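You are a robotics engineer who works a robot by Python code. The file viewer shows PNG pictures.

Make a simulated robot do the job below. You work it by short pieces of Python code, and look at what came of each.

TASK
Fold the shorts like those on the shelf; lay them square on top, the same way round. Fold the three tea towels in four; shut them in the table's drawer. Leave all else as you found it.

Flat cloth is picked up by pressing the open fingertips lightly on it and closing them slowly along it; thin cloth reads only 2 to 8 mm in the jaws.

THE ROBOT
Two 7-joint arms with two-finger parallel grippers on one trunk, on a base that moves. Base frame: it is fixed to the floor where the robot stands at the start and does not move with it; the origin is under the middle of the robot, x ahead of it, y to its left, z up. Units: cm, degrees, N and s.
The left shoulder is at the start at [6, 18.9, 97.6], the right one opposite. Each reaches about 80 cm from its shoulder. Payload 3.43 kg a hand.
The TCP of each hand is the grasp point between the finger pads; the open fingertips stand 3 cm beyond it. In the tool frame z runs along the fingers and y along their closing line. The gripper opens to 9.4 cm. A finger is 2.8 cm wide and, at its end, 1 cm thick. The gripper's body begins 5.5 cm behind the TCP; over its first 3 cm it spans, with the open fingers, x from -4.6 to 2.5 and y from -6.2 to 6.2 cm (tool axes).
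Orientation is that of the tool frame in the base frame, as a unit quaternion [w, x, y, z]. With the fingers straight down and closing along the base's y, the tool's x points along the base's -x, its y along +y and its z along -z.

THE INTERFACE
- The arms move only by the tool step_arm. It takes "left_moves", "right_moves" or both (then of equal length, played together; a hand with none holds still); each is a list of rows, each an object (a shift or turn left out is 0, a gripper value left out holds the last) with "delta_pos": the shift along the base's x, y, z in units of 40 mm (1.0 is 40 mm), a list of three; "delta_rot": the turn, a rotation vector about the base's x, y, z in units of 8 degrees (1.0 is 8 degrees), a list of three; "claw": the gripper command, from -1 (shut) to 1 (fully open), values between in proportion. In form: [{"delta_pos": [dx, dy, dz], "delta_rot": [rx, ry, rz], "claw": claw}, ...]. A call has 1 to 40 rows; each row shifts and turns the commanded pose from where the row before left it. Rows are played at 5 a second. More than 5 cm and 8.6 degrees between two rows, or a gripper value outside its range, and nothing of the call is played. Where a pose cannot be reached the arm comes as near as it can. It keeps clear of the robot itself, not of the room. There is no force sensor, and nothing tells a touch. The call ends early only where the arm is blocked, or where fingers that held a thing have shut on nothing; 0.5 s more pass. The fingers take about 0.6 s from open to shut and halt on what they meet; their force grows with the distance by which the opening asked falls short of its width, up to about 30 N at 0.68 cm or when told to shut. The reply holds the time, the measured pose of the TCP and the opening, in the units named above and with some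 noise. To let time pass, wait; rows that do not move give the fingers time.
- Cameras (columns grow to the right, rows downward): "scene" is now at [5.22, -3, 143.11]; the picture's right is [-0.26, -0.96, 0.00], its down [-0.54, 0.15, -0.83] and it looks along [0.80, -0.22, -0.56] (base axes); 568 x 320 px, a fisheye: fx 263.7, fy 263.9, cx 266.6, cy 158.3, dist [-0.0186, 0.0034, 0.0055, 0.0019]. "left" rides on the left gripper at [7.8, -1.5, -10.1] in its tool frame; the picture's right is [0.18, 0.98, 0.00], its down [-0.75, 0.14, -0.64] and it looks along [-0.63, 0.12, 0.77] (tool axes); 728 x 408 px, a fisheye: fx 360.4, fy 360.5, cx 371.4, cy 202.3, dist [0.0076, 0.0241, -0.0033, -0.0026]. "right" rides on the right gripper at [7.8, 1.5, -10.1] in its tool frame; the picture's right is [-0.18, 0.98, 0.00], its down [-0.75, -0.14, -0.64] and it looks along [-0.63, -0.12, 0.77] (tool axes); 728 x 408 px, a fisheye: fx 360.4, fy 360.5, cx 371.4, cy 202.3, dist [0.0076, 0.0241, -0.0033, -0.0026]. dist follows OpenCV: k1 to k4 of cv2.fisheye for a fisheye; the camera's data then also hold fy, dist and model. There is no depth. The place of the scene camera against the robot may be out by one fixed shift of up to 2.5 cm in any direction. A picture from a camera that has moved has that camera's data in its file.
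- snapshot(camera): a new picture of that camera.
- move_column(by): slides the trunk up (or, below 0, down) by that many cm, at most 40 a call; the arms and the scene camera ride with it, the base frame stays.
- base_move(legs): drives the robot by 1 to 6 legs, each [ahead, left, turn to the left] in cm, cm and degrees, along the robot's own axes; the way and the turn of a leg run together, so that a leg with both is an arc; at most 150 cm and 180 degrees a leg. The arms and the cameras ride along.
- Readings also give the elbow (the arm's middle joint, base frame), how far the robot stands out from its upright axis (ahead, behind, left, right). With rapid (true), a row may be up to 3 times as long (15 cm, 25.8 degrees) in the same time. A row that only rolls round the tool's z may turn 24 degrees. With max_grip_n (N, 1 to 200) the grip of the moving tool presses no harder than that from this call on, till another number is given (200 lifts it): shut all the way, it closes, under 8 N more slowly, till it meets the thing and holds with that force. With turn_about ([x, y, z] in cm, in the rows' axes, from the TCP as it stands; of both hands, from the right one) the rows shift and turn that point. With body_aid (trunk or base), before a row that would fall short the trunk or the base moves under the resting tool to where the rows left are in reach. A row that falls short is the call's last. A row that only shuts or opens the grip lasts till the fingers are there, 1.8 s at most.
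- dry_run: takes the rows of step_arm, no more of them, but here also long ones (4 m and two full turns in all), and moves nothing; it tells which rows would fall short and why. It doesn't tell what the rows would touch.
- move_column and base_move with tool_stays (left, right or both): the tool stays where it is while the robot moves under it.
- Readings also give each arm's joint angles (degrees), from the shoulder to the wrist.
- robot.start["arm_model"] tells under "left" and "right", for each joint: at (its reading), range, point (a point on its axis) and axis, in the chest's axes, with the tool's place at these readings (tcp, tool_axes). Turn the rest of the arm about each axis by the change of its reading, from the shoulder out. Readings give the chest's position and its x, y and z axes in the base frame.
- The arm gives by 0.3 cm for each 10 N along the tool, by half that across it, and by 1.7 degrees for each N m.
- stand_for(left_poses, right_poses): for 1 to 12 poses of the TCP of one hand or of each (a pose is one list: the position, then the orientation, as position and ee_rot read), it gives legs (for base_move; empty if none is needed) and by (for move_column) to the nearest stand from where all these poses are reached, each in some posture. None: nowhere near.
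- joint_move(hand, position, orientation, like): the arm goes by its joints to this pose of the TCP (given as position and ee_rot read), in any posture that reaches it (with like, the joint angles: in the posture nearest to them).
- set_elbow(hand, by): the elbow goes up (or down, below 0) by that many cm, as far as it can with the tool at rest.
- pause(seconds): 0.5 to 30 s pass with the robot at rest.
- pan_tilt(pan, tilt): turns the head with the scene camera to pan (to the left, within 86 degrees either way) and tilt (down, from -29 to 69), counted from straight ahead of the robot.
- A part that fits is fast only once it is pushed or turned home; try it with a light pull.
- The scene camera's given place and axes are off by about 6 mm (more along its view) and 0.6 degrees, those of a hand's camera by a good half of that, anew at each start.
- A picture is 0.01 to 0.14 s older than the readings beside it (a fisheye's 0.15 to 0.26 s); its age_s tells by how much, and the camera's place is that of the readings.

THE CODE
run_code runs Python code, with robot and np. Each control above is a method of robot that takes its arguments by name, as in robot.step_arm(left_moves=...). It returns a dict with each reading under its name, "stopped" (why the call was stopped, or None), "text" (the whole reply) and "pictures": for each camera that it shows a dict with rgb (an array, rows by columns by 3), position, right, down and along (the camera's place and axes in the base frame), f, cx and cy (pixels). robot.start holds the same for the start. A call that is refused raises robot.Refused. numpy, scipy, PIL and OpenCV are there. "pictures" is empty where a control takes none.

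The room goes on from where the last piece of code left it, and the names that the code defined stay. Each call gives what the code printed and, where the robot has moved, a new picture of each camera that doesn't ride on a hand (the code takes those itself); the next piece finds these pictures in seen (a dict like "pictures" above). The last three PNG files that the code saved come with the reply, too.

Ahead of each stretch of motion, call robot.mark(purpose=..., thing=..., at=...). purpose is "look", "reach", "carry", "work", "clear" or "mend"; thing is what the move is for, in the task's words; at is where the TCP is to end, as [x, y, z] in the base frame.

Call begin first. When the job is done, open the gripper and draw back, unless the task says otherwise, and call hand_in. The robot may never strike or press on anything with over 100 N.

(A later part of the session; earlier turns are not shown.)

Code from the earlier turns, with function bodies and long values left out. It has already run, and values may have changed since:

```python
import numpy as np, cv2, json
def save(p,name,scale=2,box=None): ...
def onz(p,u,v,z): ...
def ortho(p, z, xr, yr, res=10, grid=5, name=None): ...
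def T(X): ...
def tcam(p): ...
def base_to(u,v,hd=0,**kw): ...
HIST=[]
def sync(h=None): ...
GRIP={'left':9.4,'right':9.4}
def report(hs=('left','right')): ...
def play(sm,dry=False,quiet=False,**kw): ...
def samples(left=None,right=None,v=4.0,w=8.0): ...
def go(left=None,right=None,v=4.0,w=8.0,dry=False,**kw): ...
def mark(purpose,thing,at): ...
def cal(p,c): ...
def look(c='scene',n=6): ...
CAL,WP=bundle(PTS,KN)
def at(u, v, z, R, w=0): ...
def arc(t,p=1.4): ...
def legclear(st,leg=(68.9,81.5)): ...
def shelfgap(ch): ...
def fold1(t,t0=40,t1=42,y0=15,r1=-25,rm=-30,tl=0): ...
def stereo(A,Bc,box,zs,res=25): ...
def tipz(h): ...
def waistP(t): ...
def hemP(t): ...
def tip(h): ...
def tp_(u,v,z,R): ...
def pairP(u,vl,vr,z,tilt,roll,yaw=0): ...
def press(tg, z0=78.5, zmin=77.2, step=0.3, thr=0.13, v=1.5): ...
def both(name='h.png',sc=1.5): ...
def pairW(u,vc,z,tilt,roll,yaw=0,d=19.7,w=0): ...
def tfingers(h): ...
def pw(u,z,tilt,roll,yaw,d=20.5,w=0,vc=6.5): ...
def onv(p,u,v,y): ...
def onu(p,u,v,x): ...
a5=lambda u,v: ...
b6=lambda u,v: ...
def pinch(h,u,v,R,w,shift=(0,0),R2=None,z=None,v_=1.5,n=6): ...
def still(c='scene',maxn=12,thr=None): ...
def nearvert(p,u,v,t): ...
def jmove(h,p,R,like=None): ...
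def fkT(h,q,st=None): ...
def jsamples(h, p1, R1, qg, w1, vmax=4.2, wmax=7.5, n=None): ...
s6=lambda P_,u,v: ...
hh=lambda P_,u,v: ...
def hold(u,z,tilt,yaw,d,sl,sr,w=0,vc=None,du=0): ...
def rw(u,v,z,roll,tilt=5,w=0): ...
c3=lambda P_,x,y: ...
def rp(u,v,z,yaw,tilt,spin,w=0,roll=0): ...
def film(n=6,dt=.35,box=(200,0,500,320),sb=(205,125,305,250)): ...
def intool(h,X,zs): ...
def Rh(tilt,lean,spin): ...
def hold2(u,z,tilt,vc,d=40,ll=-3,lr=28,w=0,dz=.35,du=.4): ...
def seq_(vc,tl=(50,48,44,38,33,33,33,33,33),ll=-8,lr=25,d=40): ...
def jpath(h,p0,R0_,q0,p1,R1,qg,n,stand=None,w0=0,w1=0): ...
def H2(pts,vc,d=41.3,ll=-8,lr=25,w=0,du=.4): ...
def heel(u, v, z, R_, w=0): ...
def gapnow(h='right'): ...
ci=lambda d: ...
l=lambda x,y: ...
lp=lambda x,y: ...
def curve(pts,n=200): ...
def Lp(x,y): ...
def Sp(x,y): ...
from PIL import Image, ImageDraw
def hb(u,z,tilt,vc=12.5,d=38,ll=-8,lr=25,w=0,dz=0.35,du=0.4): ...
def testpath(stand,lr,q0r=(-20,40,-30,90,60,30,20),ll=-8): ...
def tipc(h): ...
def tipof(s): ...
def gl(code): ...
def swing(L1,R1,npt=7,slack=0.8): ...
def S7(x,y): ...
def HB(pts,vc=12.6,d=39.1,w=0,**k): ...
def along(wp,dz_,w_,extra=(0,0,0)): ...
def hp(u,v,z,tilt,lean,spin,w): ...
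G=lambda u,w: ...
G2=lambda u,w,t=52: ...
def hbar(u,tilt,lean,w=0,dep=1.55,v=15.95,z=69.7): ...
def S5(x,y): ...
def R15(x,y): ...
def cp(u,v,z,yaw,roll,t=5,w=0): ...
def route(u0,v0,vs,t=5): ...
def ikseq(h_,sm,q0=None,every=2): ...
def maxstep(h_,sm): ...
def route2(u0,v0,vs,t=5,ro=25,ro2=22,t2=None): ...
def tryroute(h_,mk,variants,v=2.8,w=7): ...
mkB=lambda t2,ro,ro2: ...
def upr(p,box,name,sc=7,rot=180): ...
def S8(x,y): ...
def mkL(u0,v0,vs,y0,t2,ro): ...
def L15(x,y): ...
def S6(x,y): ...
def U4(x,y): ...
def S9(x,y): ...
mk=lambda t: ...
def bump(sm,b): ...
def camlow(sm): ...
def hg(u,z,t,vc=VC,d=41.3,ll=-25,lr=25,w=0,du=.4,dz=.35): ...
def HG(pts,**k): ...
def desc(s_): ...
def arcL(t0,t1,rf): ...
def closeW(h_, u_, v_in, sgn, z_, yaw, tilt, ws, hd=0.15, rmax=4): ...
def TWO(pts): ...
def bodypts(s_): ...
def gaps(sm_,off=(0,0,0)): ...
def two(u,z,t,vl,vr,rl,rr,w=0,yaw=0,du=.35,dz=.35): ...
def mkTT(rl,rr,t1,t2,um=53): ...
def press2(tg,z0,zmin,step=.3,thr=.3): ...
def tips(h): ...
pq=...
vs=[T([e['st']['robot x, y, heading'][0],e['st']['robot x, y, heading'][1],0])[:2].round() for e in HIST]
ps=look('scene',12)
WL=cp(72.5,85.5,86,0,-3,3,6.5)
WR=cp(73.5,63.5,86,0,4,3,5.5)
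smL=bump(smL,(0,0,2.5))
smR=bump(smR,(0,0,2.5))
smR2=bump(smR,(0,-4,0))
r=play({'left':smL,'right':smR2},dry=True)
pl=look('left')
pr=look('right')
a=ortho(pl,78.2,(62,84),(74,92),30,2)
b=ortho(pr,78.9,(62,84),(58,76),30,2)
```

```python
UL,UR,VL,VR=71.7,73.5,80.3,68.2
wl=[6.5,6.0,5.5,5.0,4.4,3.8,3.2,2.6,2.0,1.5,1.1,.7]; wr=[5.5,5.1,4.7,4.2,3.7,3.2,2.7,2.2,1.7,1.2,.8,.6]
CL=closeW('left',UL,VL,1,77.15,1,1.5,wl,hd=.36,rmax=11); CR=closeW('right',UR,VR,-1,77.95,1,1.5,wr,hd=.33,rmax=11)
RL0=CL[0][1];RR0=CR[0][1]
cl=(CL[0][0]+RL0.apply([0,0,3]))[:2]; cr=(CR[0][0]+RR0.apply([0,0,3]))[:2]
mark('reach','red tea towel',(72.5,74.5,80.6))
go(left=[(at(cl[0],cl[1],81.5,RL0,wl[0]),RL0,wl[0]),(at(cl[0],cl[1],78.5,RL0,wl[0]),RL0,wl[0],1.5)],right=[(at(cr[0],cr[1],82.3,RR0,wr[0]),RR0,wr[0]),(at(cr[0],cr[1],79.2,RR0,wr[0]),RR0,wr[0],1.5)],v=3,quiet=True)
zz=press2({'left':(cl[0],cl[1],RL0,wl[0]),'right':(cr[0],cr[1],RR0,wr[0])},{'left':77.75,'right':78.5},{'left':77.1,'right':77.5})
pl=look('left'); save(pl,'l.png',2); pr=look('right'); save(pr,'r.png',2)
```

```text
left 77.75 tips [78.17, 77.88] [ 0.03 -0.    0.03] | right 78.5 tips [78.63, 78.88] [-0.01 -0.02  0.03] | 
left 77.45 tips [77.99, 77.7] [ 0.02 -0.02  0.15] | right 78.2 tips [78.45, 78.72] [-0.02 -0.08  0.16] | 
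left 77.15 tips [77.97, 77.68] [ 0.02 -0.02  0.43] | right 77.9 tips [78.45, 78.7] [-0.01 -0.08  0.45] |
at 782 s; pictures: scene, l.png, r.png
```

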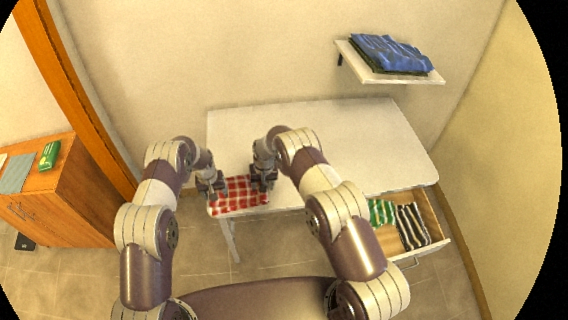

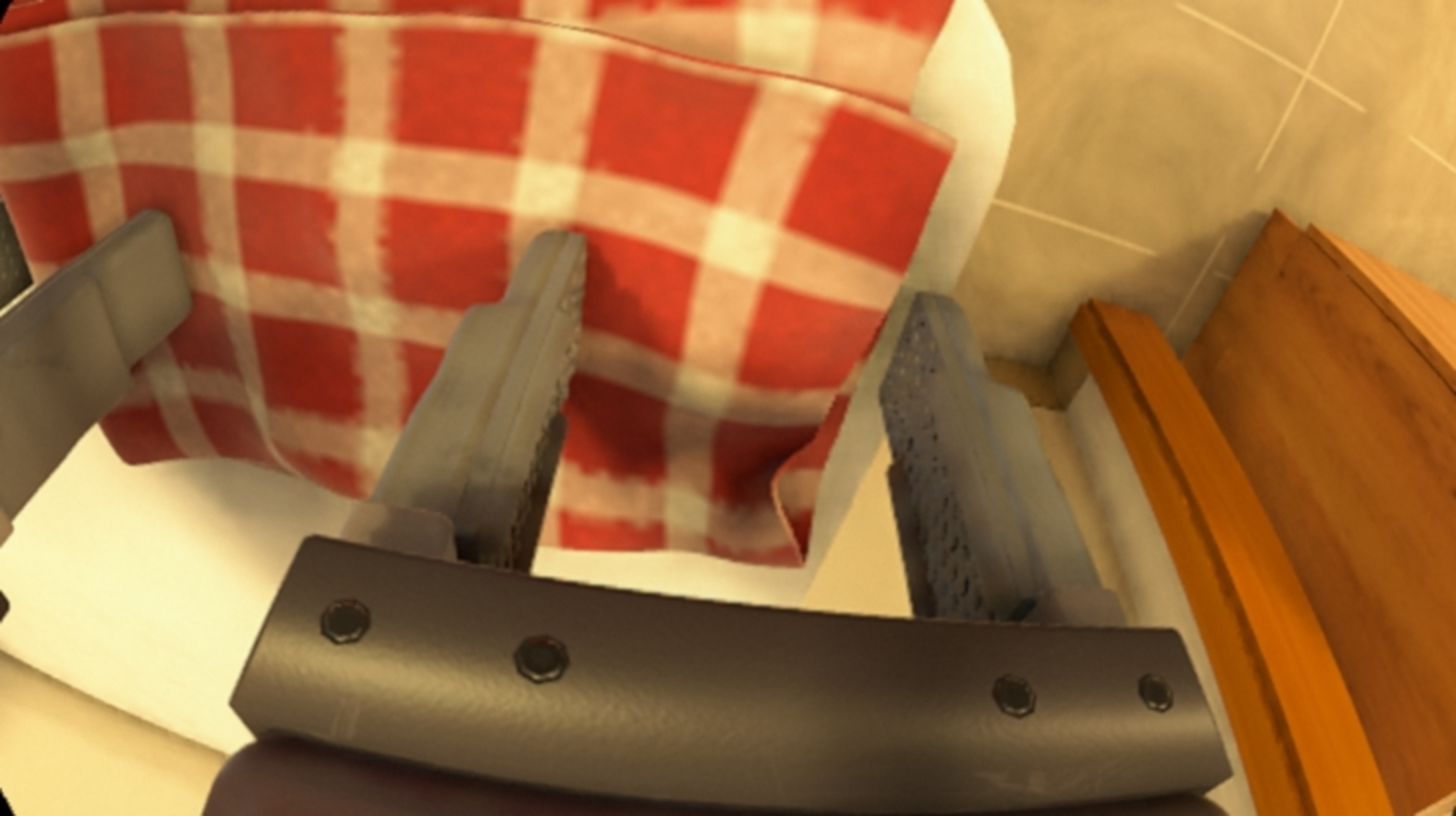

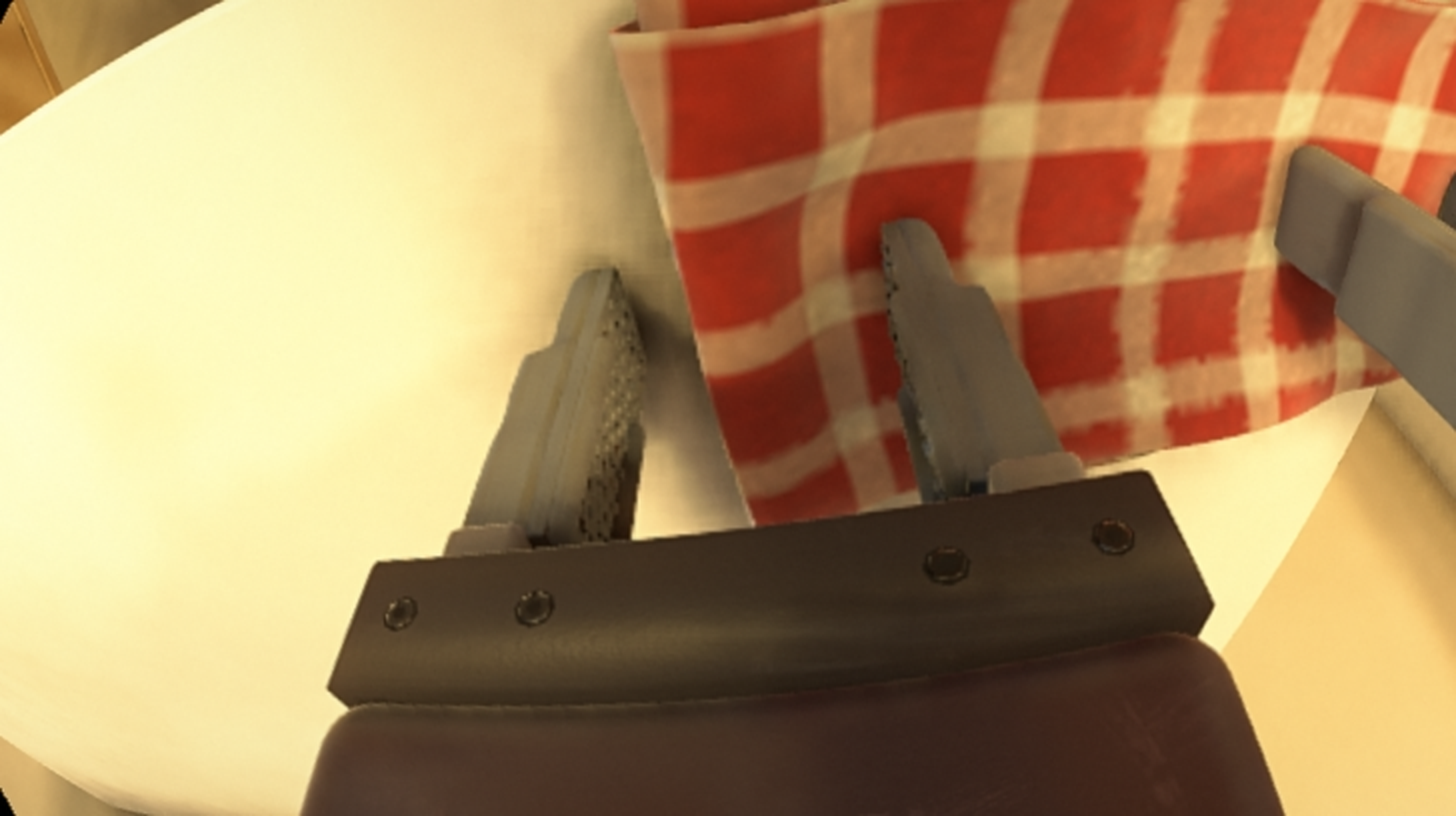

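```python
CL=closeW('left',UL,VL,1,77.15,1,1.5,wl,hd=.34,rmax=11); CR=closeW('right',UR,VR,-1,77.92,1,1.5,wr,hd=.3,rmax=11)
go(left=CL[1:7],right=CR[1:7]); print(tips('left'),tips('right'))
pl0=look('left'); save(pl0,'l0.png',2)
go(left=CL[7:]+[(None,None,0,None,1)],right=CR[7:]+[(None,None,0,None,1)]); print(tips('left'),tips('right'))
pl=look('left'); save(pl,'l.png',2); pr=look('right'); save(pr,'r.png',2)
```

```text
left [71.67 82.26 80.81] off [0.08 0.12 0.42] 0.2 w 3.04 q [-8.4, 70.7, 15.9, 60.4, 8.4, 31.1, 2.4]
right [73.48 66.56 81.57] off [ 0.03 -0.04  0.43] 0.4 w 2.62 q [-13.2, 78.0, 5.2, 58.5, 6.8, 35.8, 6.9]
[77.94, 77.7] [78.48, 78.68]
left [71.73 81.22 80.85] off [0.13 0.   0.46] 0.3 w 0.73 q [-7.0, 70.3, 17.3, 59.9, 20.7, 30.9, -9.5]
right [73.49 66.98 81.63] off [ 0.05 -0.36  0.48] 0.7 w 1.19 q [-11.5, 77.7, 6.0, 58.4, 16.7, 35.6, -2.8]
[77.97, 77.84] [78.57, 78.78]
at 790 s; pictures: scene, l0.png, l.png, r.png
```

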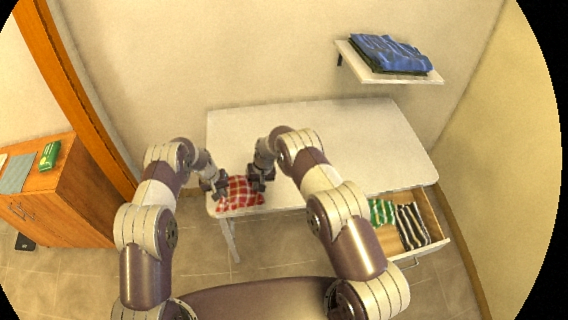

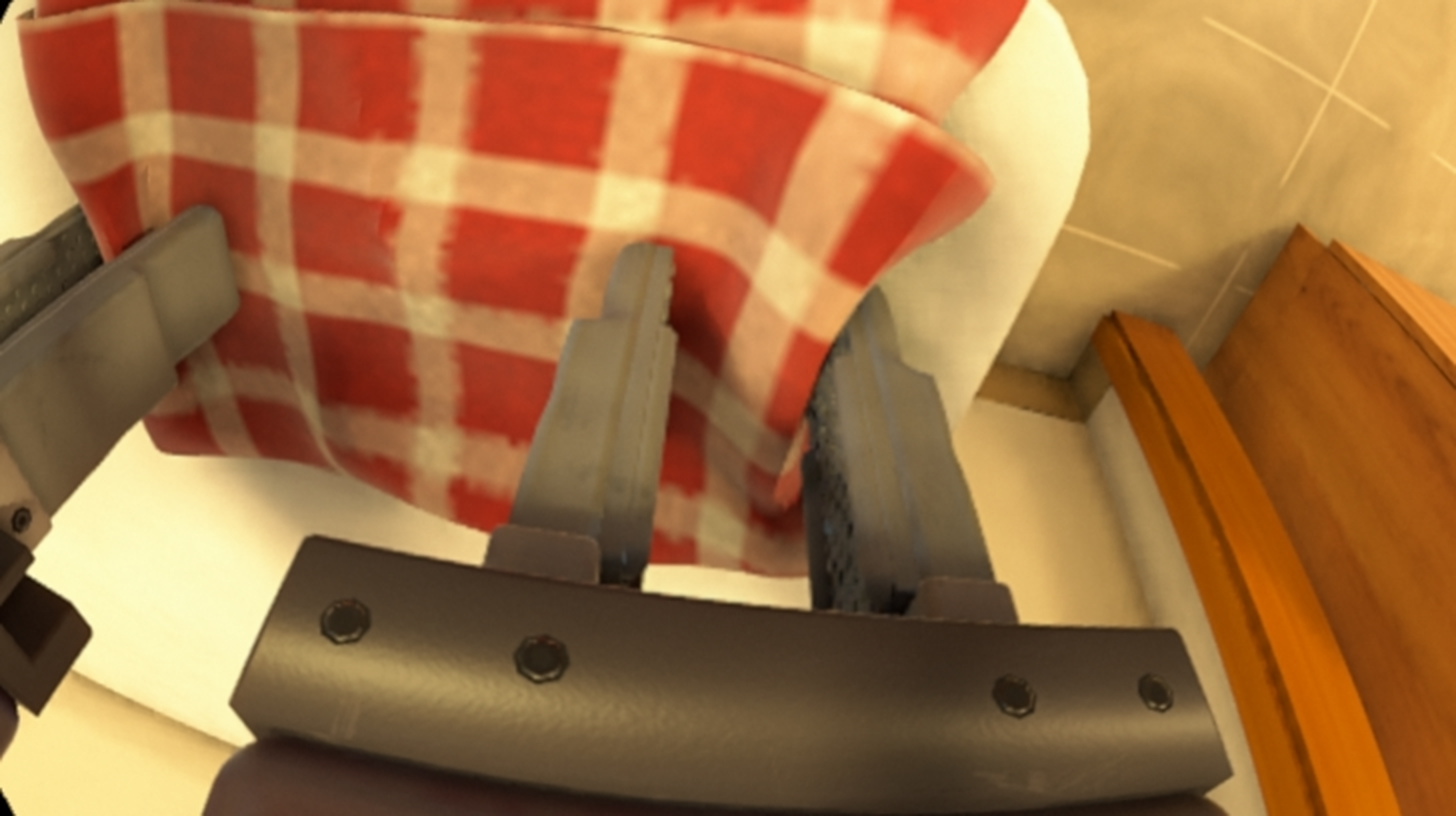

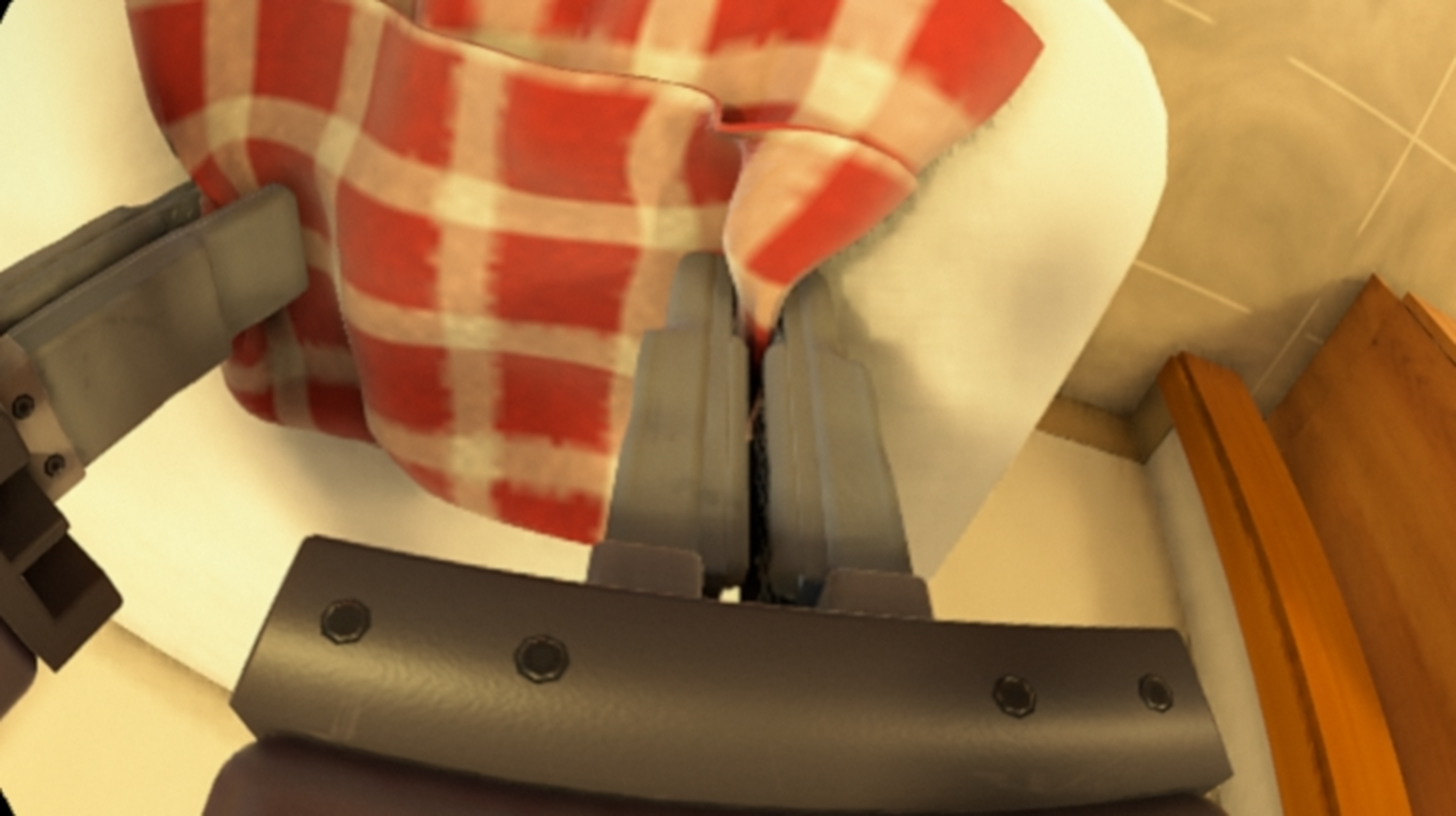

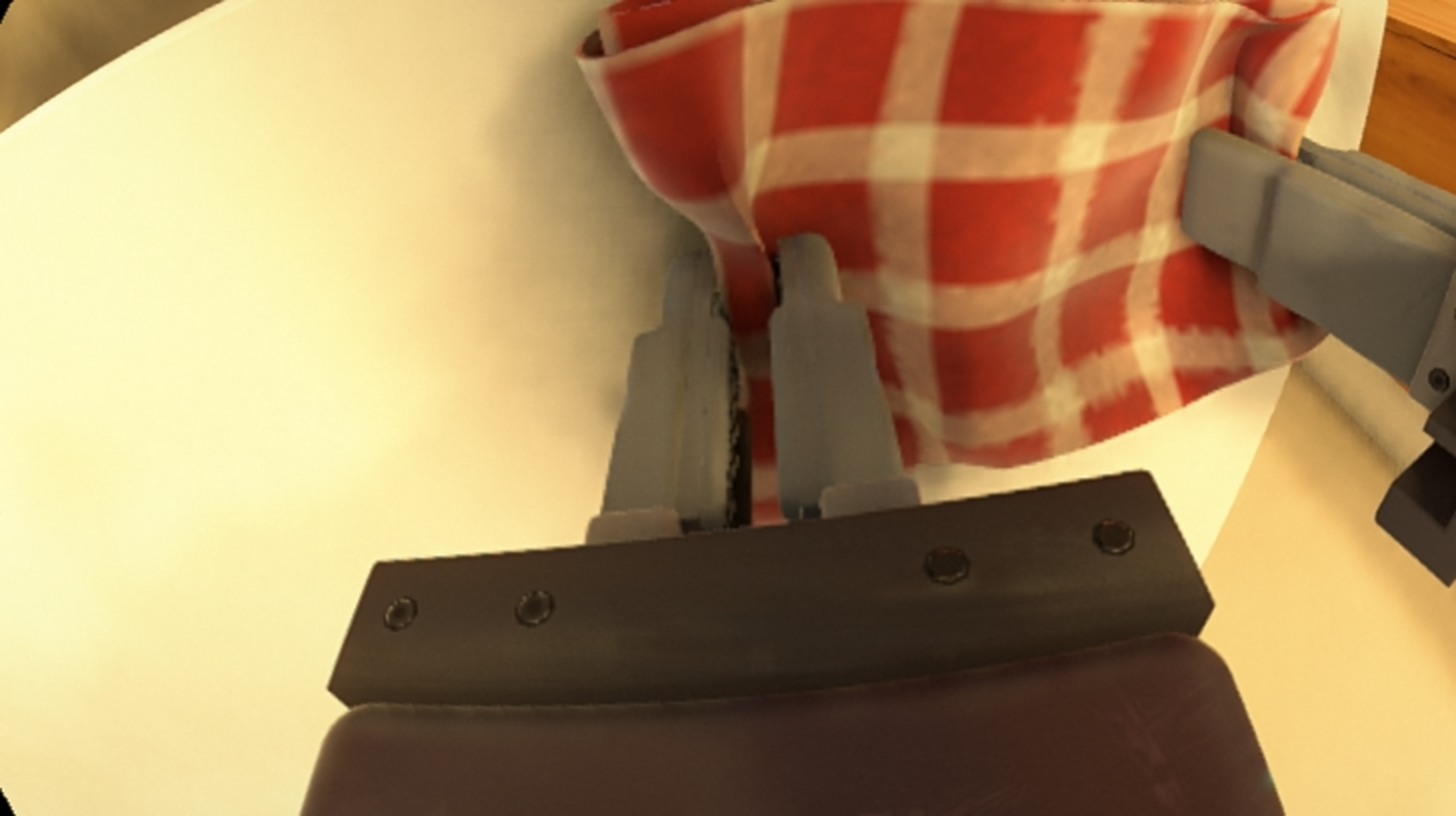

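```python
mark('carry','red tea towel',(47,74,86))
go(left=[cp(71.7,80.4,83,1,-13,4)],right=[cp(73.4,68.3,83.7,1,14,4)],v=1.3,w=4)
pl=look('left'); save(pl,'l.png',2); pr=look('right'); save(pr,'r.png',2)
ps=look('scene',12); upr(ps,(190,150,290,225),'s.png',10,0)
```

```text
left [71.54 81.03 85.96] off [ 0.06 -0.04  0.04] 0.1 w 0.66 q [-6.5, 58.7, 20.9, 68.2, 26.3, 28.8, -14.8]
right [73.18 67.5  86.62] off [-0.02 -0.07  0.02] 0.1 w 1.15 q [-10.8, 66.0, 9.8, 68.0, 25.0, 32.1, -10.5]
at 791 s; pictures: scene, l.png, r.png, s.png
```

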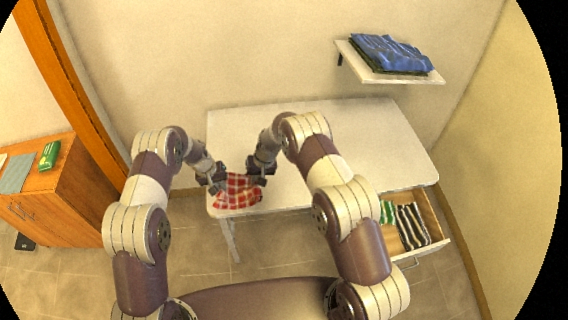

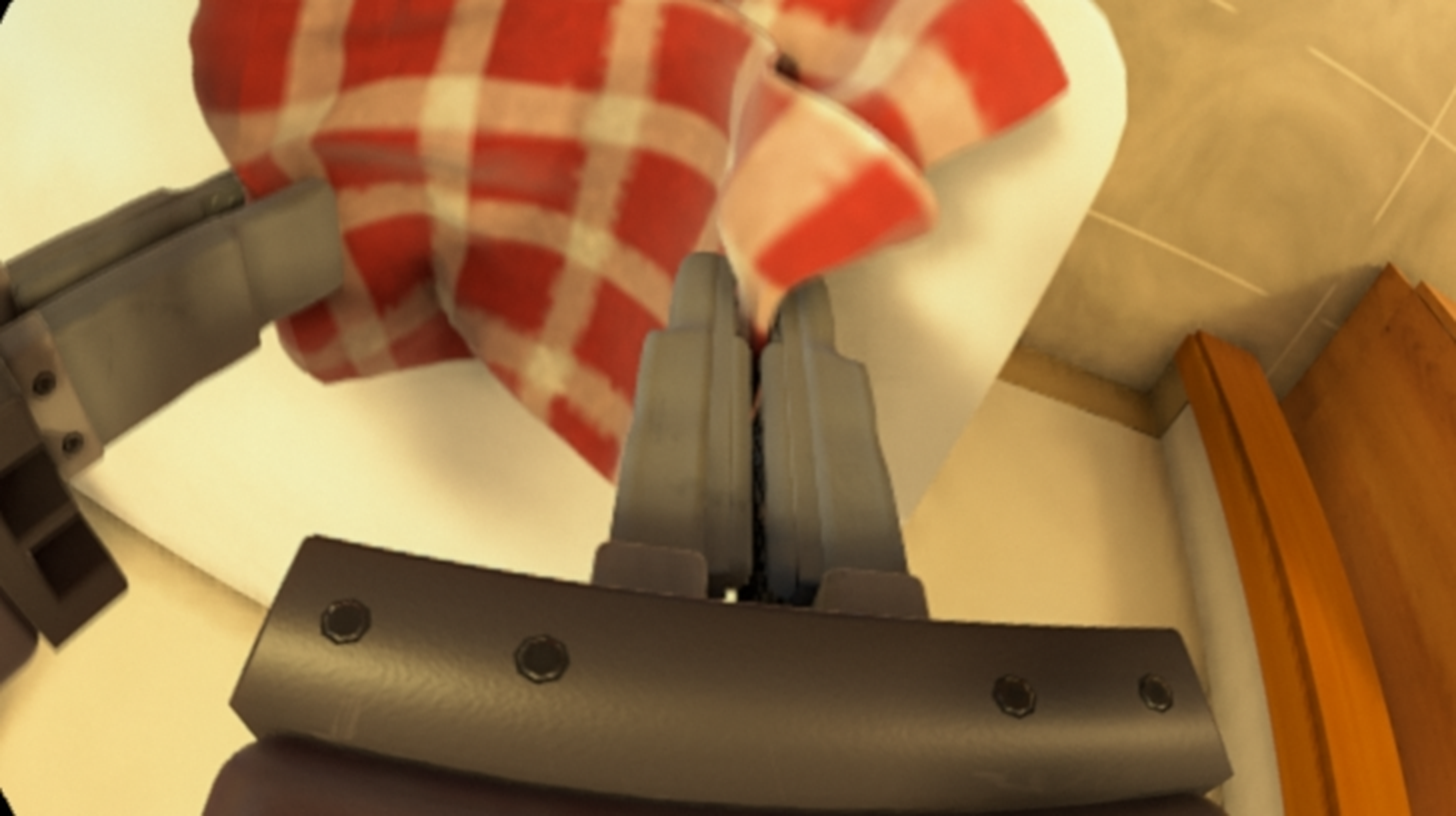

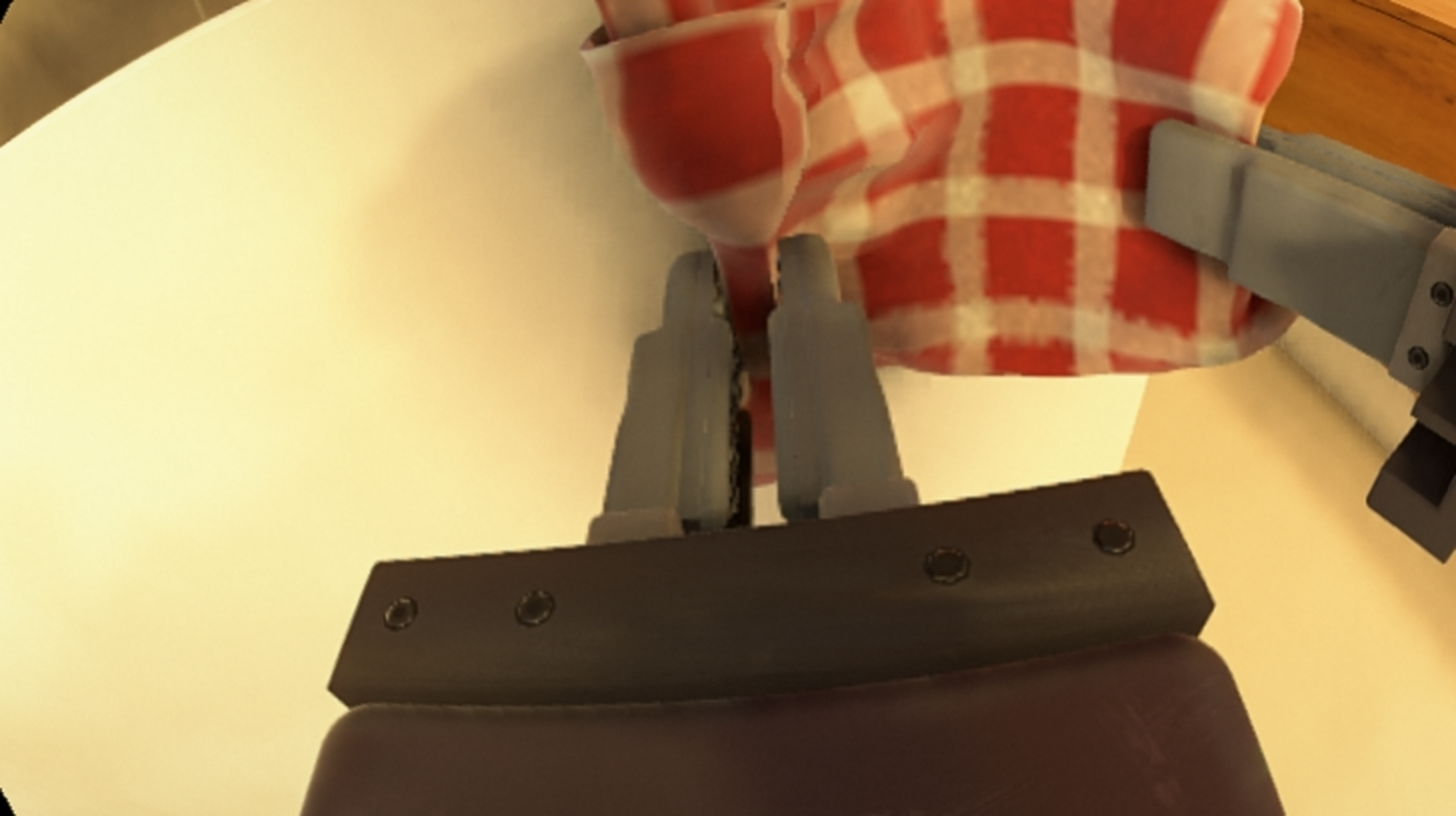

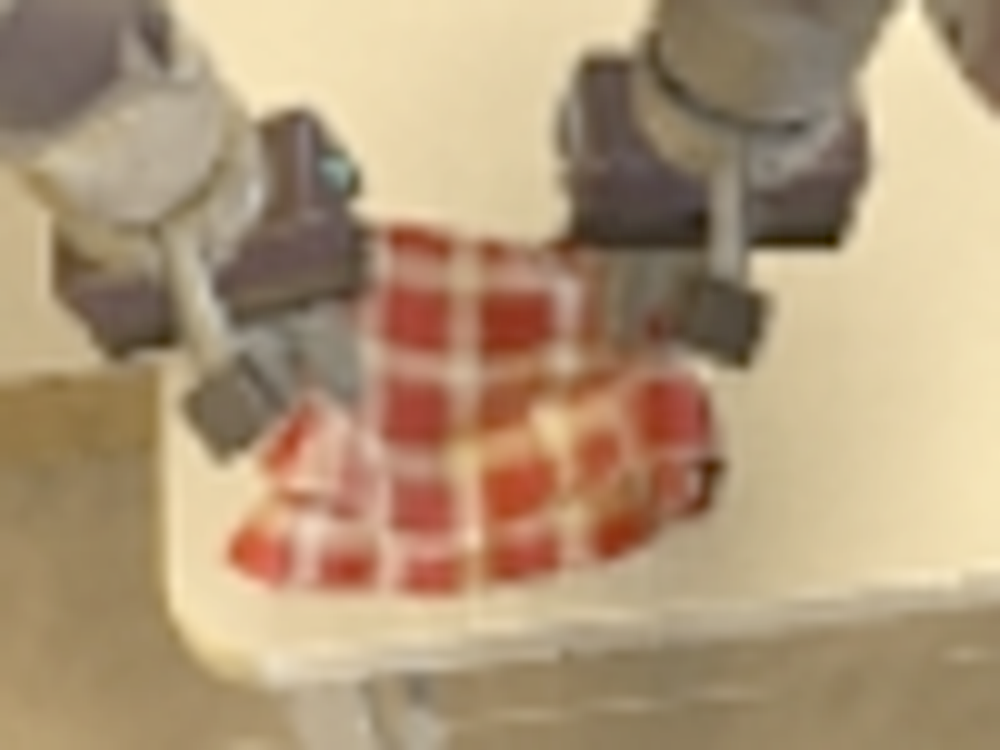

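```python
go(left=[cp(69,80.5,87.5,0,-11,6),cp(63,80.5,88.5,-1,-8,8)],right=[cp(70.5,68.2,88.2,0,16,6),cp(64.2,68.1,89.2,-1,19,8)],v=1.8,w=4)
pl=look('left'); save(pl,'l.png',2); pr=look('right'); save(pr,'r.png',2)
ps=look('scene',12); upr(ps,(180,150,290,240),'s.png',10,0)
```

```text
left [62.62 80.85 91.44] off [ 0.03 -0.07 -0.  ] 0.3 w 0.66 q [-11.2, 33.7, 32.8, 92.9, 29.7, 13.0, -17.8]
right [63.65 67.05 92.04] off [-0.12 -0.09  0.03] 0.2 w 1.15 q [-11.0, 34.4, 33.8, 89.9, 60.8, 19.1, -44.4]
at 794 s; pictures: scene, l.png, r.png, s.png
```

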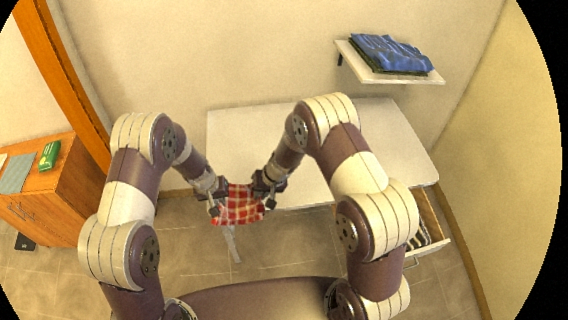

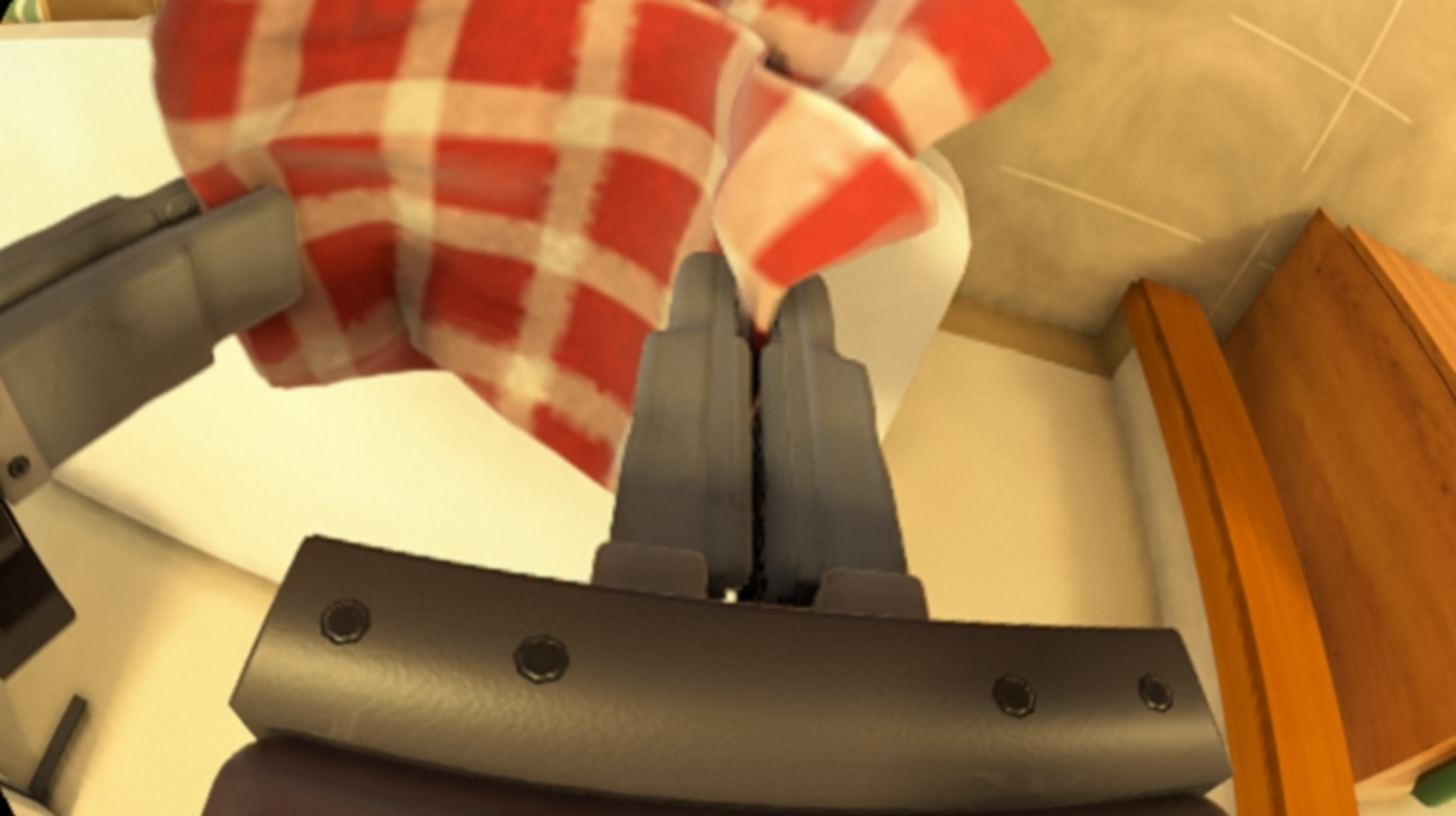

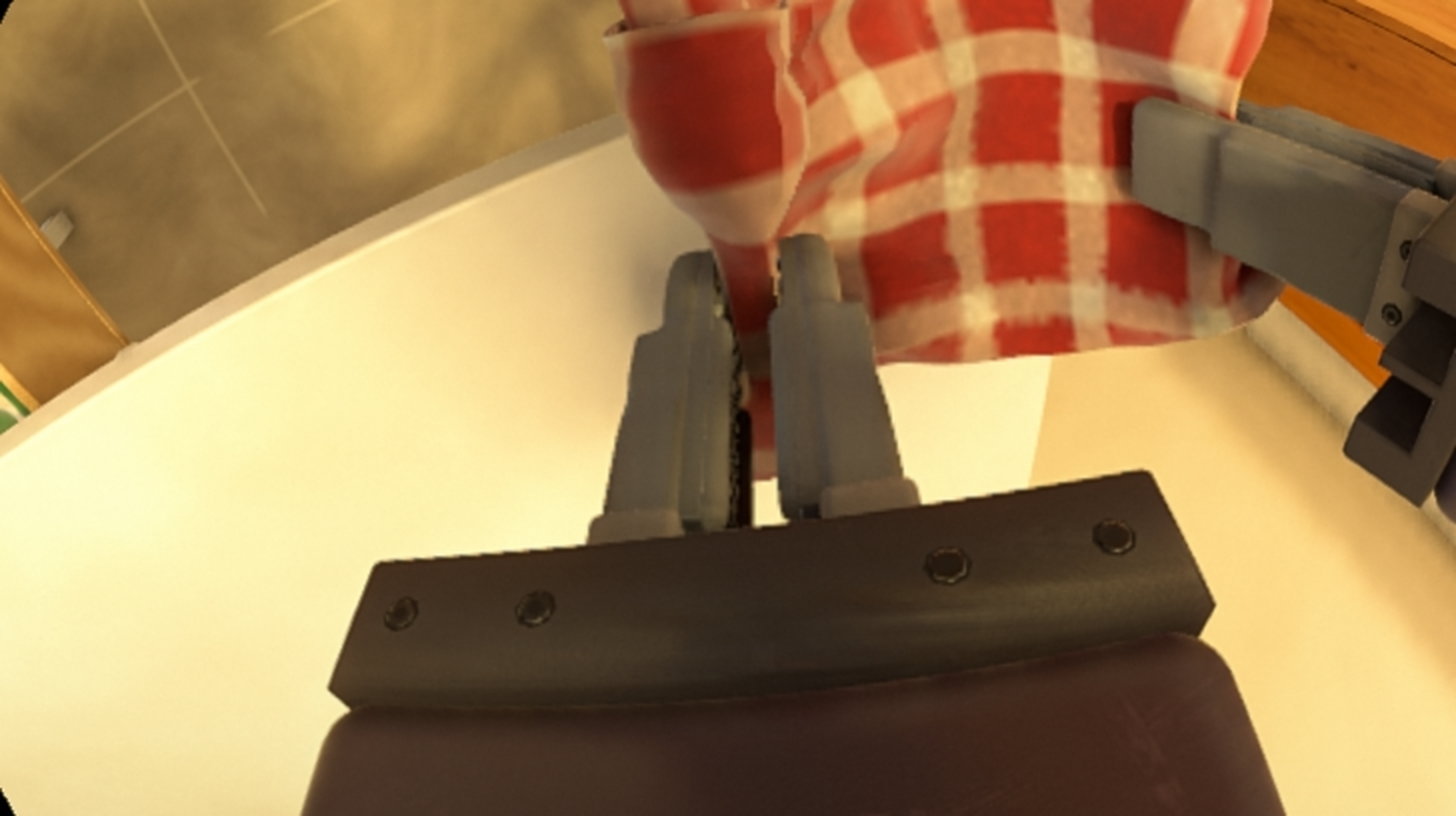

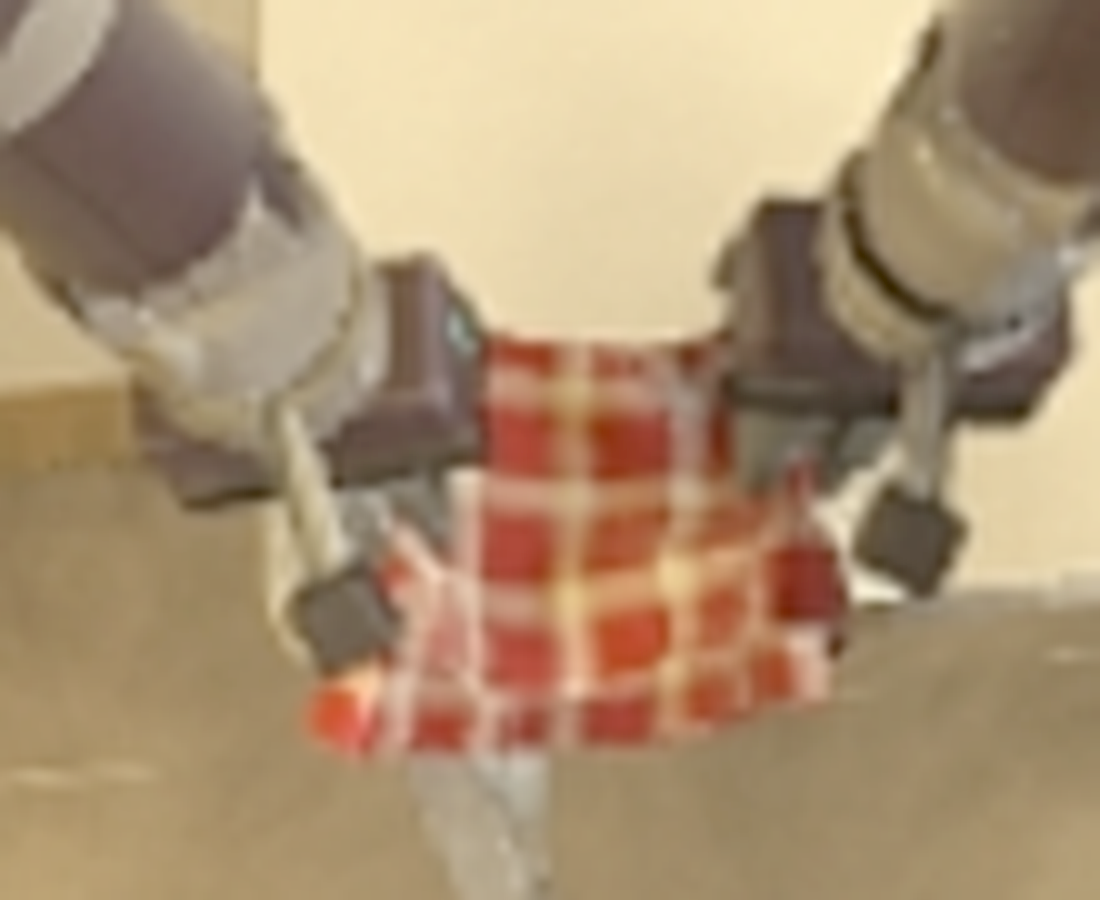

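```python
mark('carry','red tea towel',(45.3,22.5,71))
base_to(12,20.5); 
for h_ in ('left','right'):
    g_=GRIP[h_]; sync(h_); GRIP[h_]=g_
report(); print(GRIP,tipc('left')[0],tipc('right')[0])
pl=look('left'); save(pl,'l.png',2); pr=look('right'); save(pr,'r.png',2)
ps=look('scene',12); upr(ps,(180,160,330,290),'s.png',8,0)
```

```text
base [11.8 21.3  0. ] 0.2 None
left [57.54 29.78 91.45] off [0. 0. 0.] 0.0 w 0.66 q [-11.0, 33.2, 33.5, 92.9, 30.5, 12.5, -18.8]
right [58.66 15.93 92.02] off [0. 0. 0.] 0.0 w 1.15 q [-11.0, 34.5, 33.7, 89.8, 60.7, 19.0, -44.1]
{'left': np.float64(0.0), 'right': np.float64(0.0)} [57.9615261  29.36512854 88.50828881] [59.09242588 16.89925899 89.21302706]
at 797 s; pictures: scene, l.png, r.png, s.png
```

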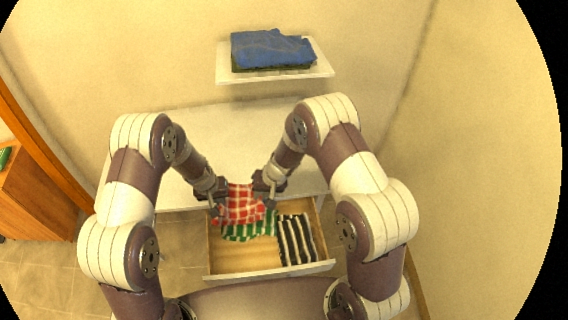

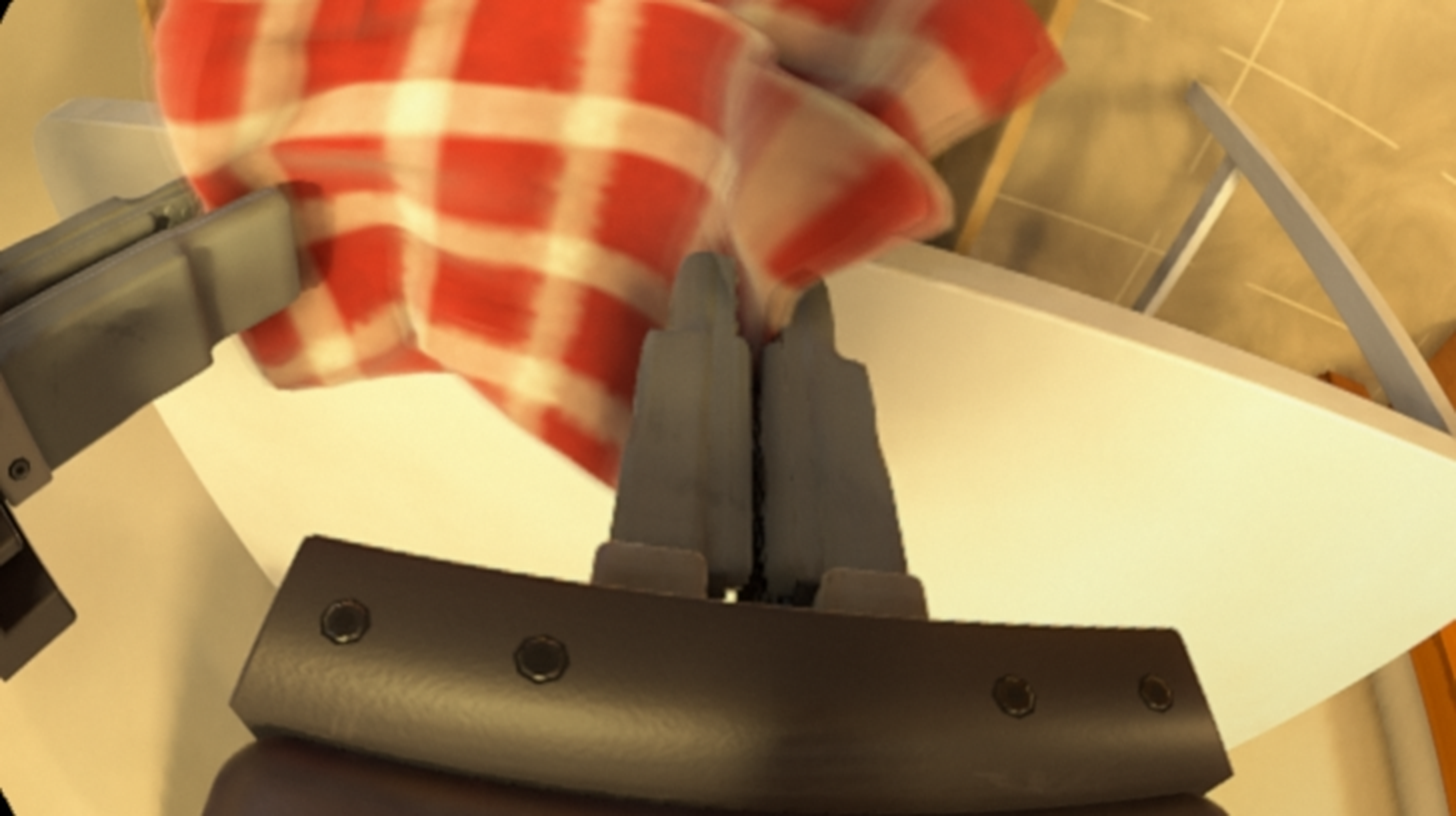

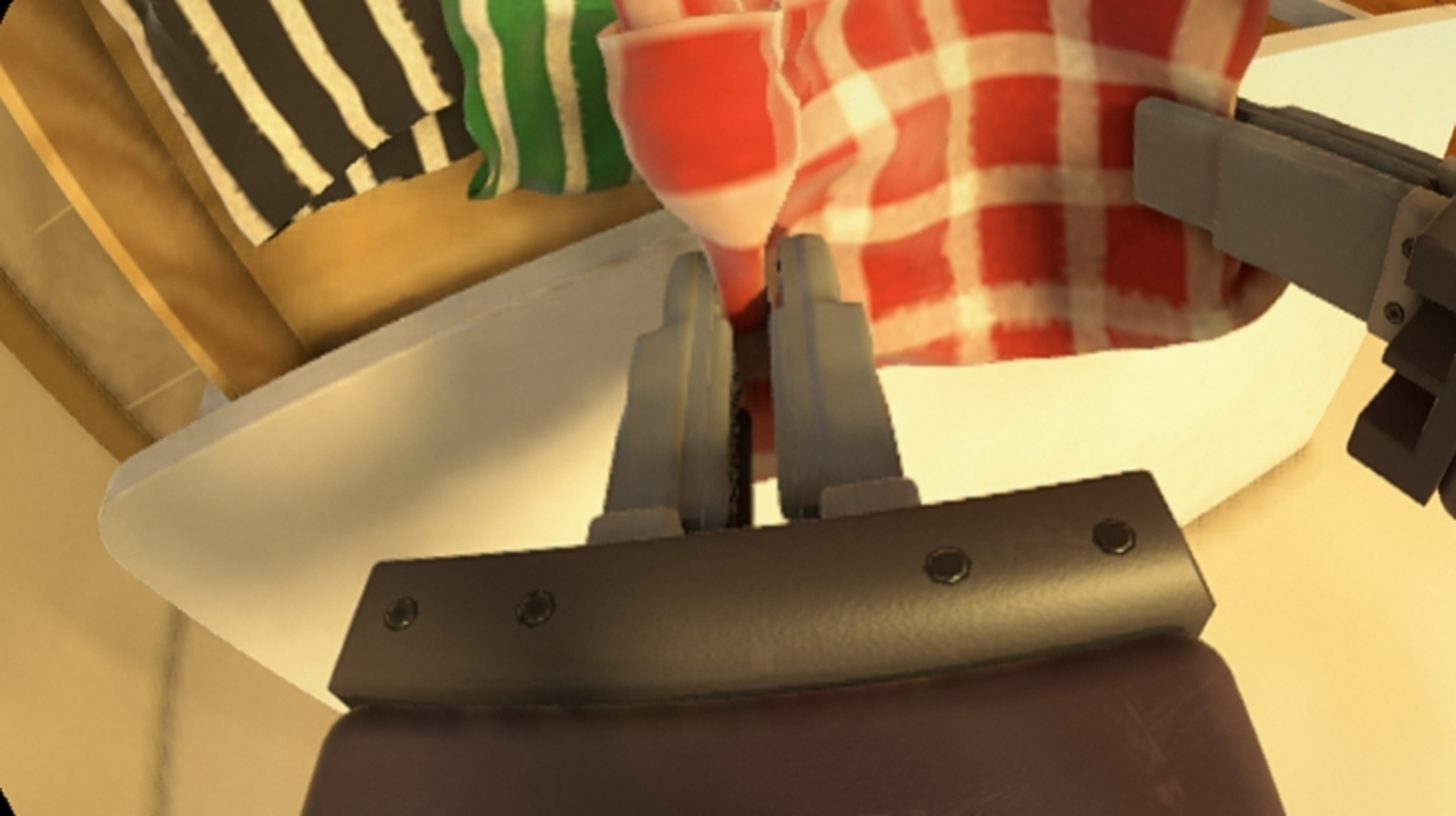

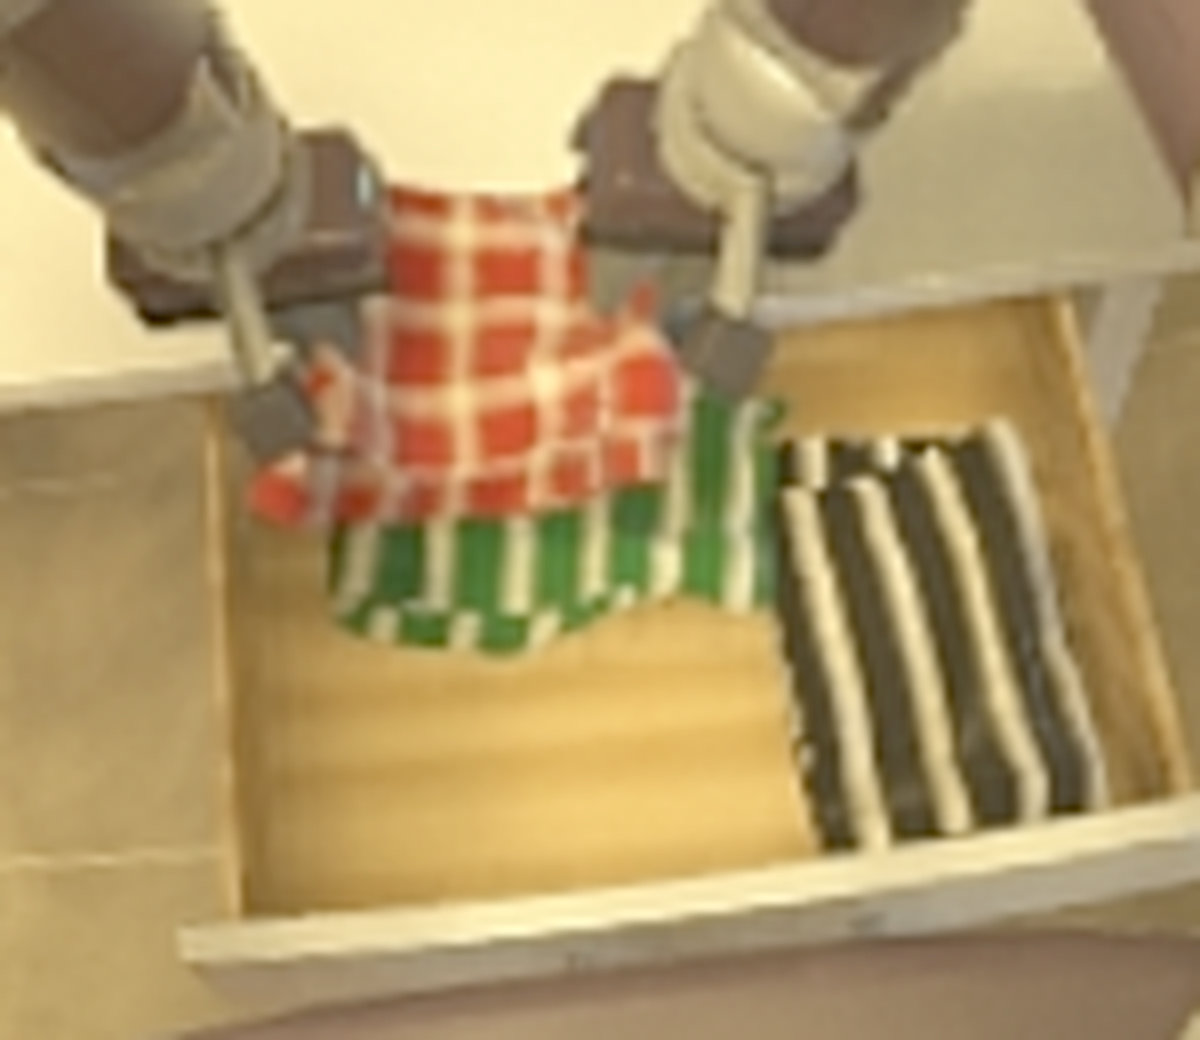

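```python
def mkR(rl,rr,t):
    return TWO([(51,84,t+2,29.2,16.7,(rl-8)/2,(rr+19)/2,0,-2.5,.3),(46.3,76,t,29,16.3,rl,rr,0,-4,.15),(45.2,71,t,29,16.0,rl,rr,0,-4.5,.1),(45.7,68.0,t,29.0,15.6,rl,rr,0,-4.5,.1)])
def relR(rl,rr,t):
    X=TWO([(45.7,68.1,t,29.3,15.3,rl,rr,2.0,-4.5,.1),(45.7,68.2,t,31,14.3,rl*.5,rr-3,2.0,-3,.1),(45.7,68.4,t,32.9,13.4,0,rr-6,1.8,-2,.1),(46,73,t,32.6,13.2,0,rr-6,1.8,0,.1),(48,81,t+3,32,13.2,0,rr-4,1.8,0,.1)])
    X['left'][0]+=(None,2); X['right'][0]+=(None,2); return X
for a in [(-6,20,3),(0,24,6),(-8,18,0),(0,24,10)]:
    TT=mkR(*a);X=relR(*a); sm_=samples(TT['left']+X['left'],TT['right']+X['right'],2,4); print(a); r=play(sm_,dry=True)
    print(gaps(sm_['left']),gaps(sm_['right'],(-.6,0,-.7)))
```

```text
(-6, 20, 3)
dry 27 every row is in reach
{'table': (11.3, 1), 'lwall': (0.7, 18), 'rwall': (28.2, 14), 'front': (3.3, 14)} {'table': (11.0, 1), 'lwall': (18.0, 14), 'rwall': (9.8, 18), 'front': (2.4, 14)}
(0, 24, 6)
dry 27 every row is in reach
{'table': (11.3, 1), 'lwall': (0.7, 18), 'rwall': (27.2, 14), 'front': (3.1, 14)} {'table': (11.0, 1), 'lwall': (18.6, 14), 'rwall': (9.1, 18), 'front': (1.6, 14)}
(-8, 18, 0)
dry 29 every row is in reach
{'table': (11.3, 1), 'lwall': (0.7, 20), 'rwall': (28.4, 14), 'front': (3.7, 14)} {'table': (11.0, 1), 'lwall': (17.7, 14), 'rwall': (10.0, 20), 'front': (2.9, 14)}
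(0, 24, 10)
dry 27 every row is in reach
{'table': (11.4, 1), 'lwall': (0.7, 18), 'rwall': (27.3, 14), 'front': (2.4, 14)} {'table': (11.0, 0), 'lwall': (18.4, 14), 'rwall': (9.2, 18), 'front': (1.1, 14)}
at 797 s; pictures: scene
```

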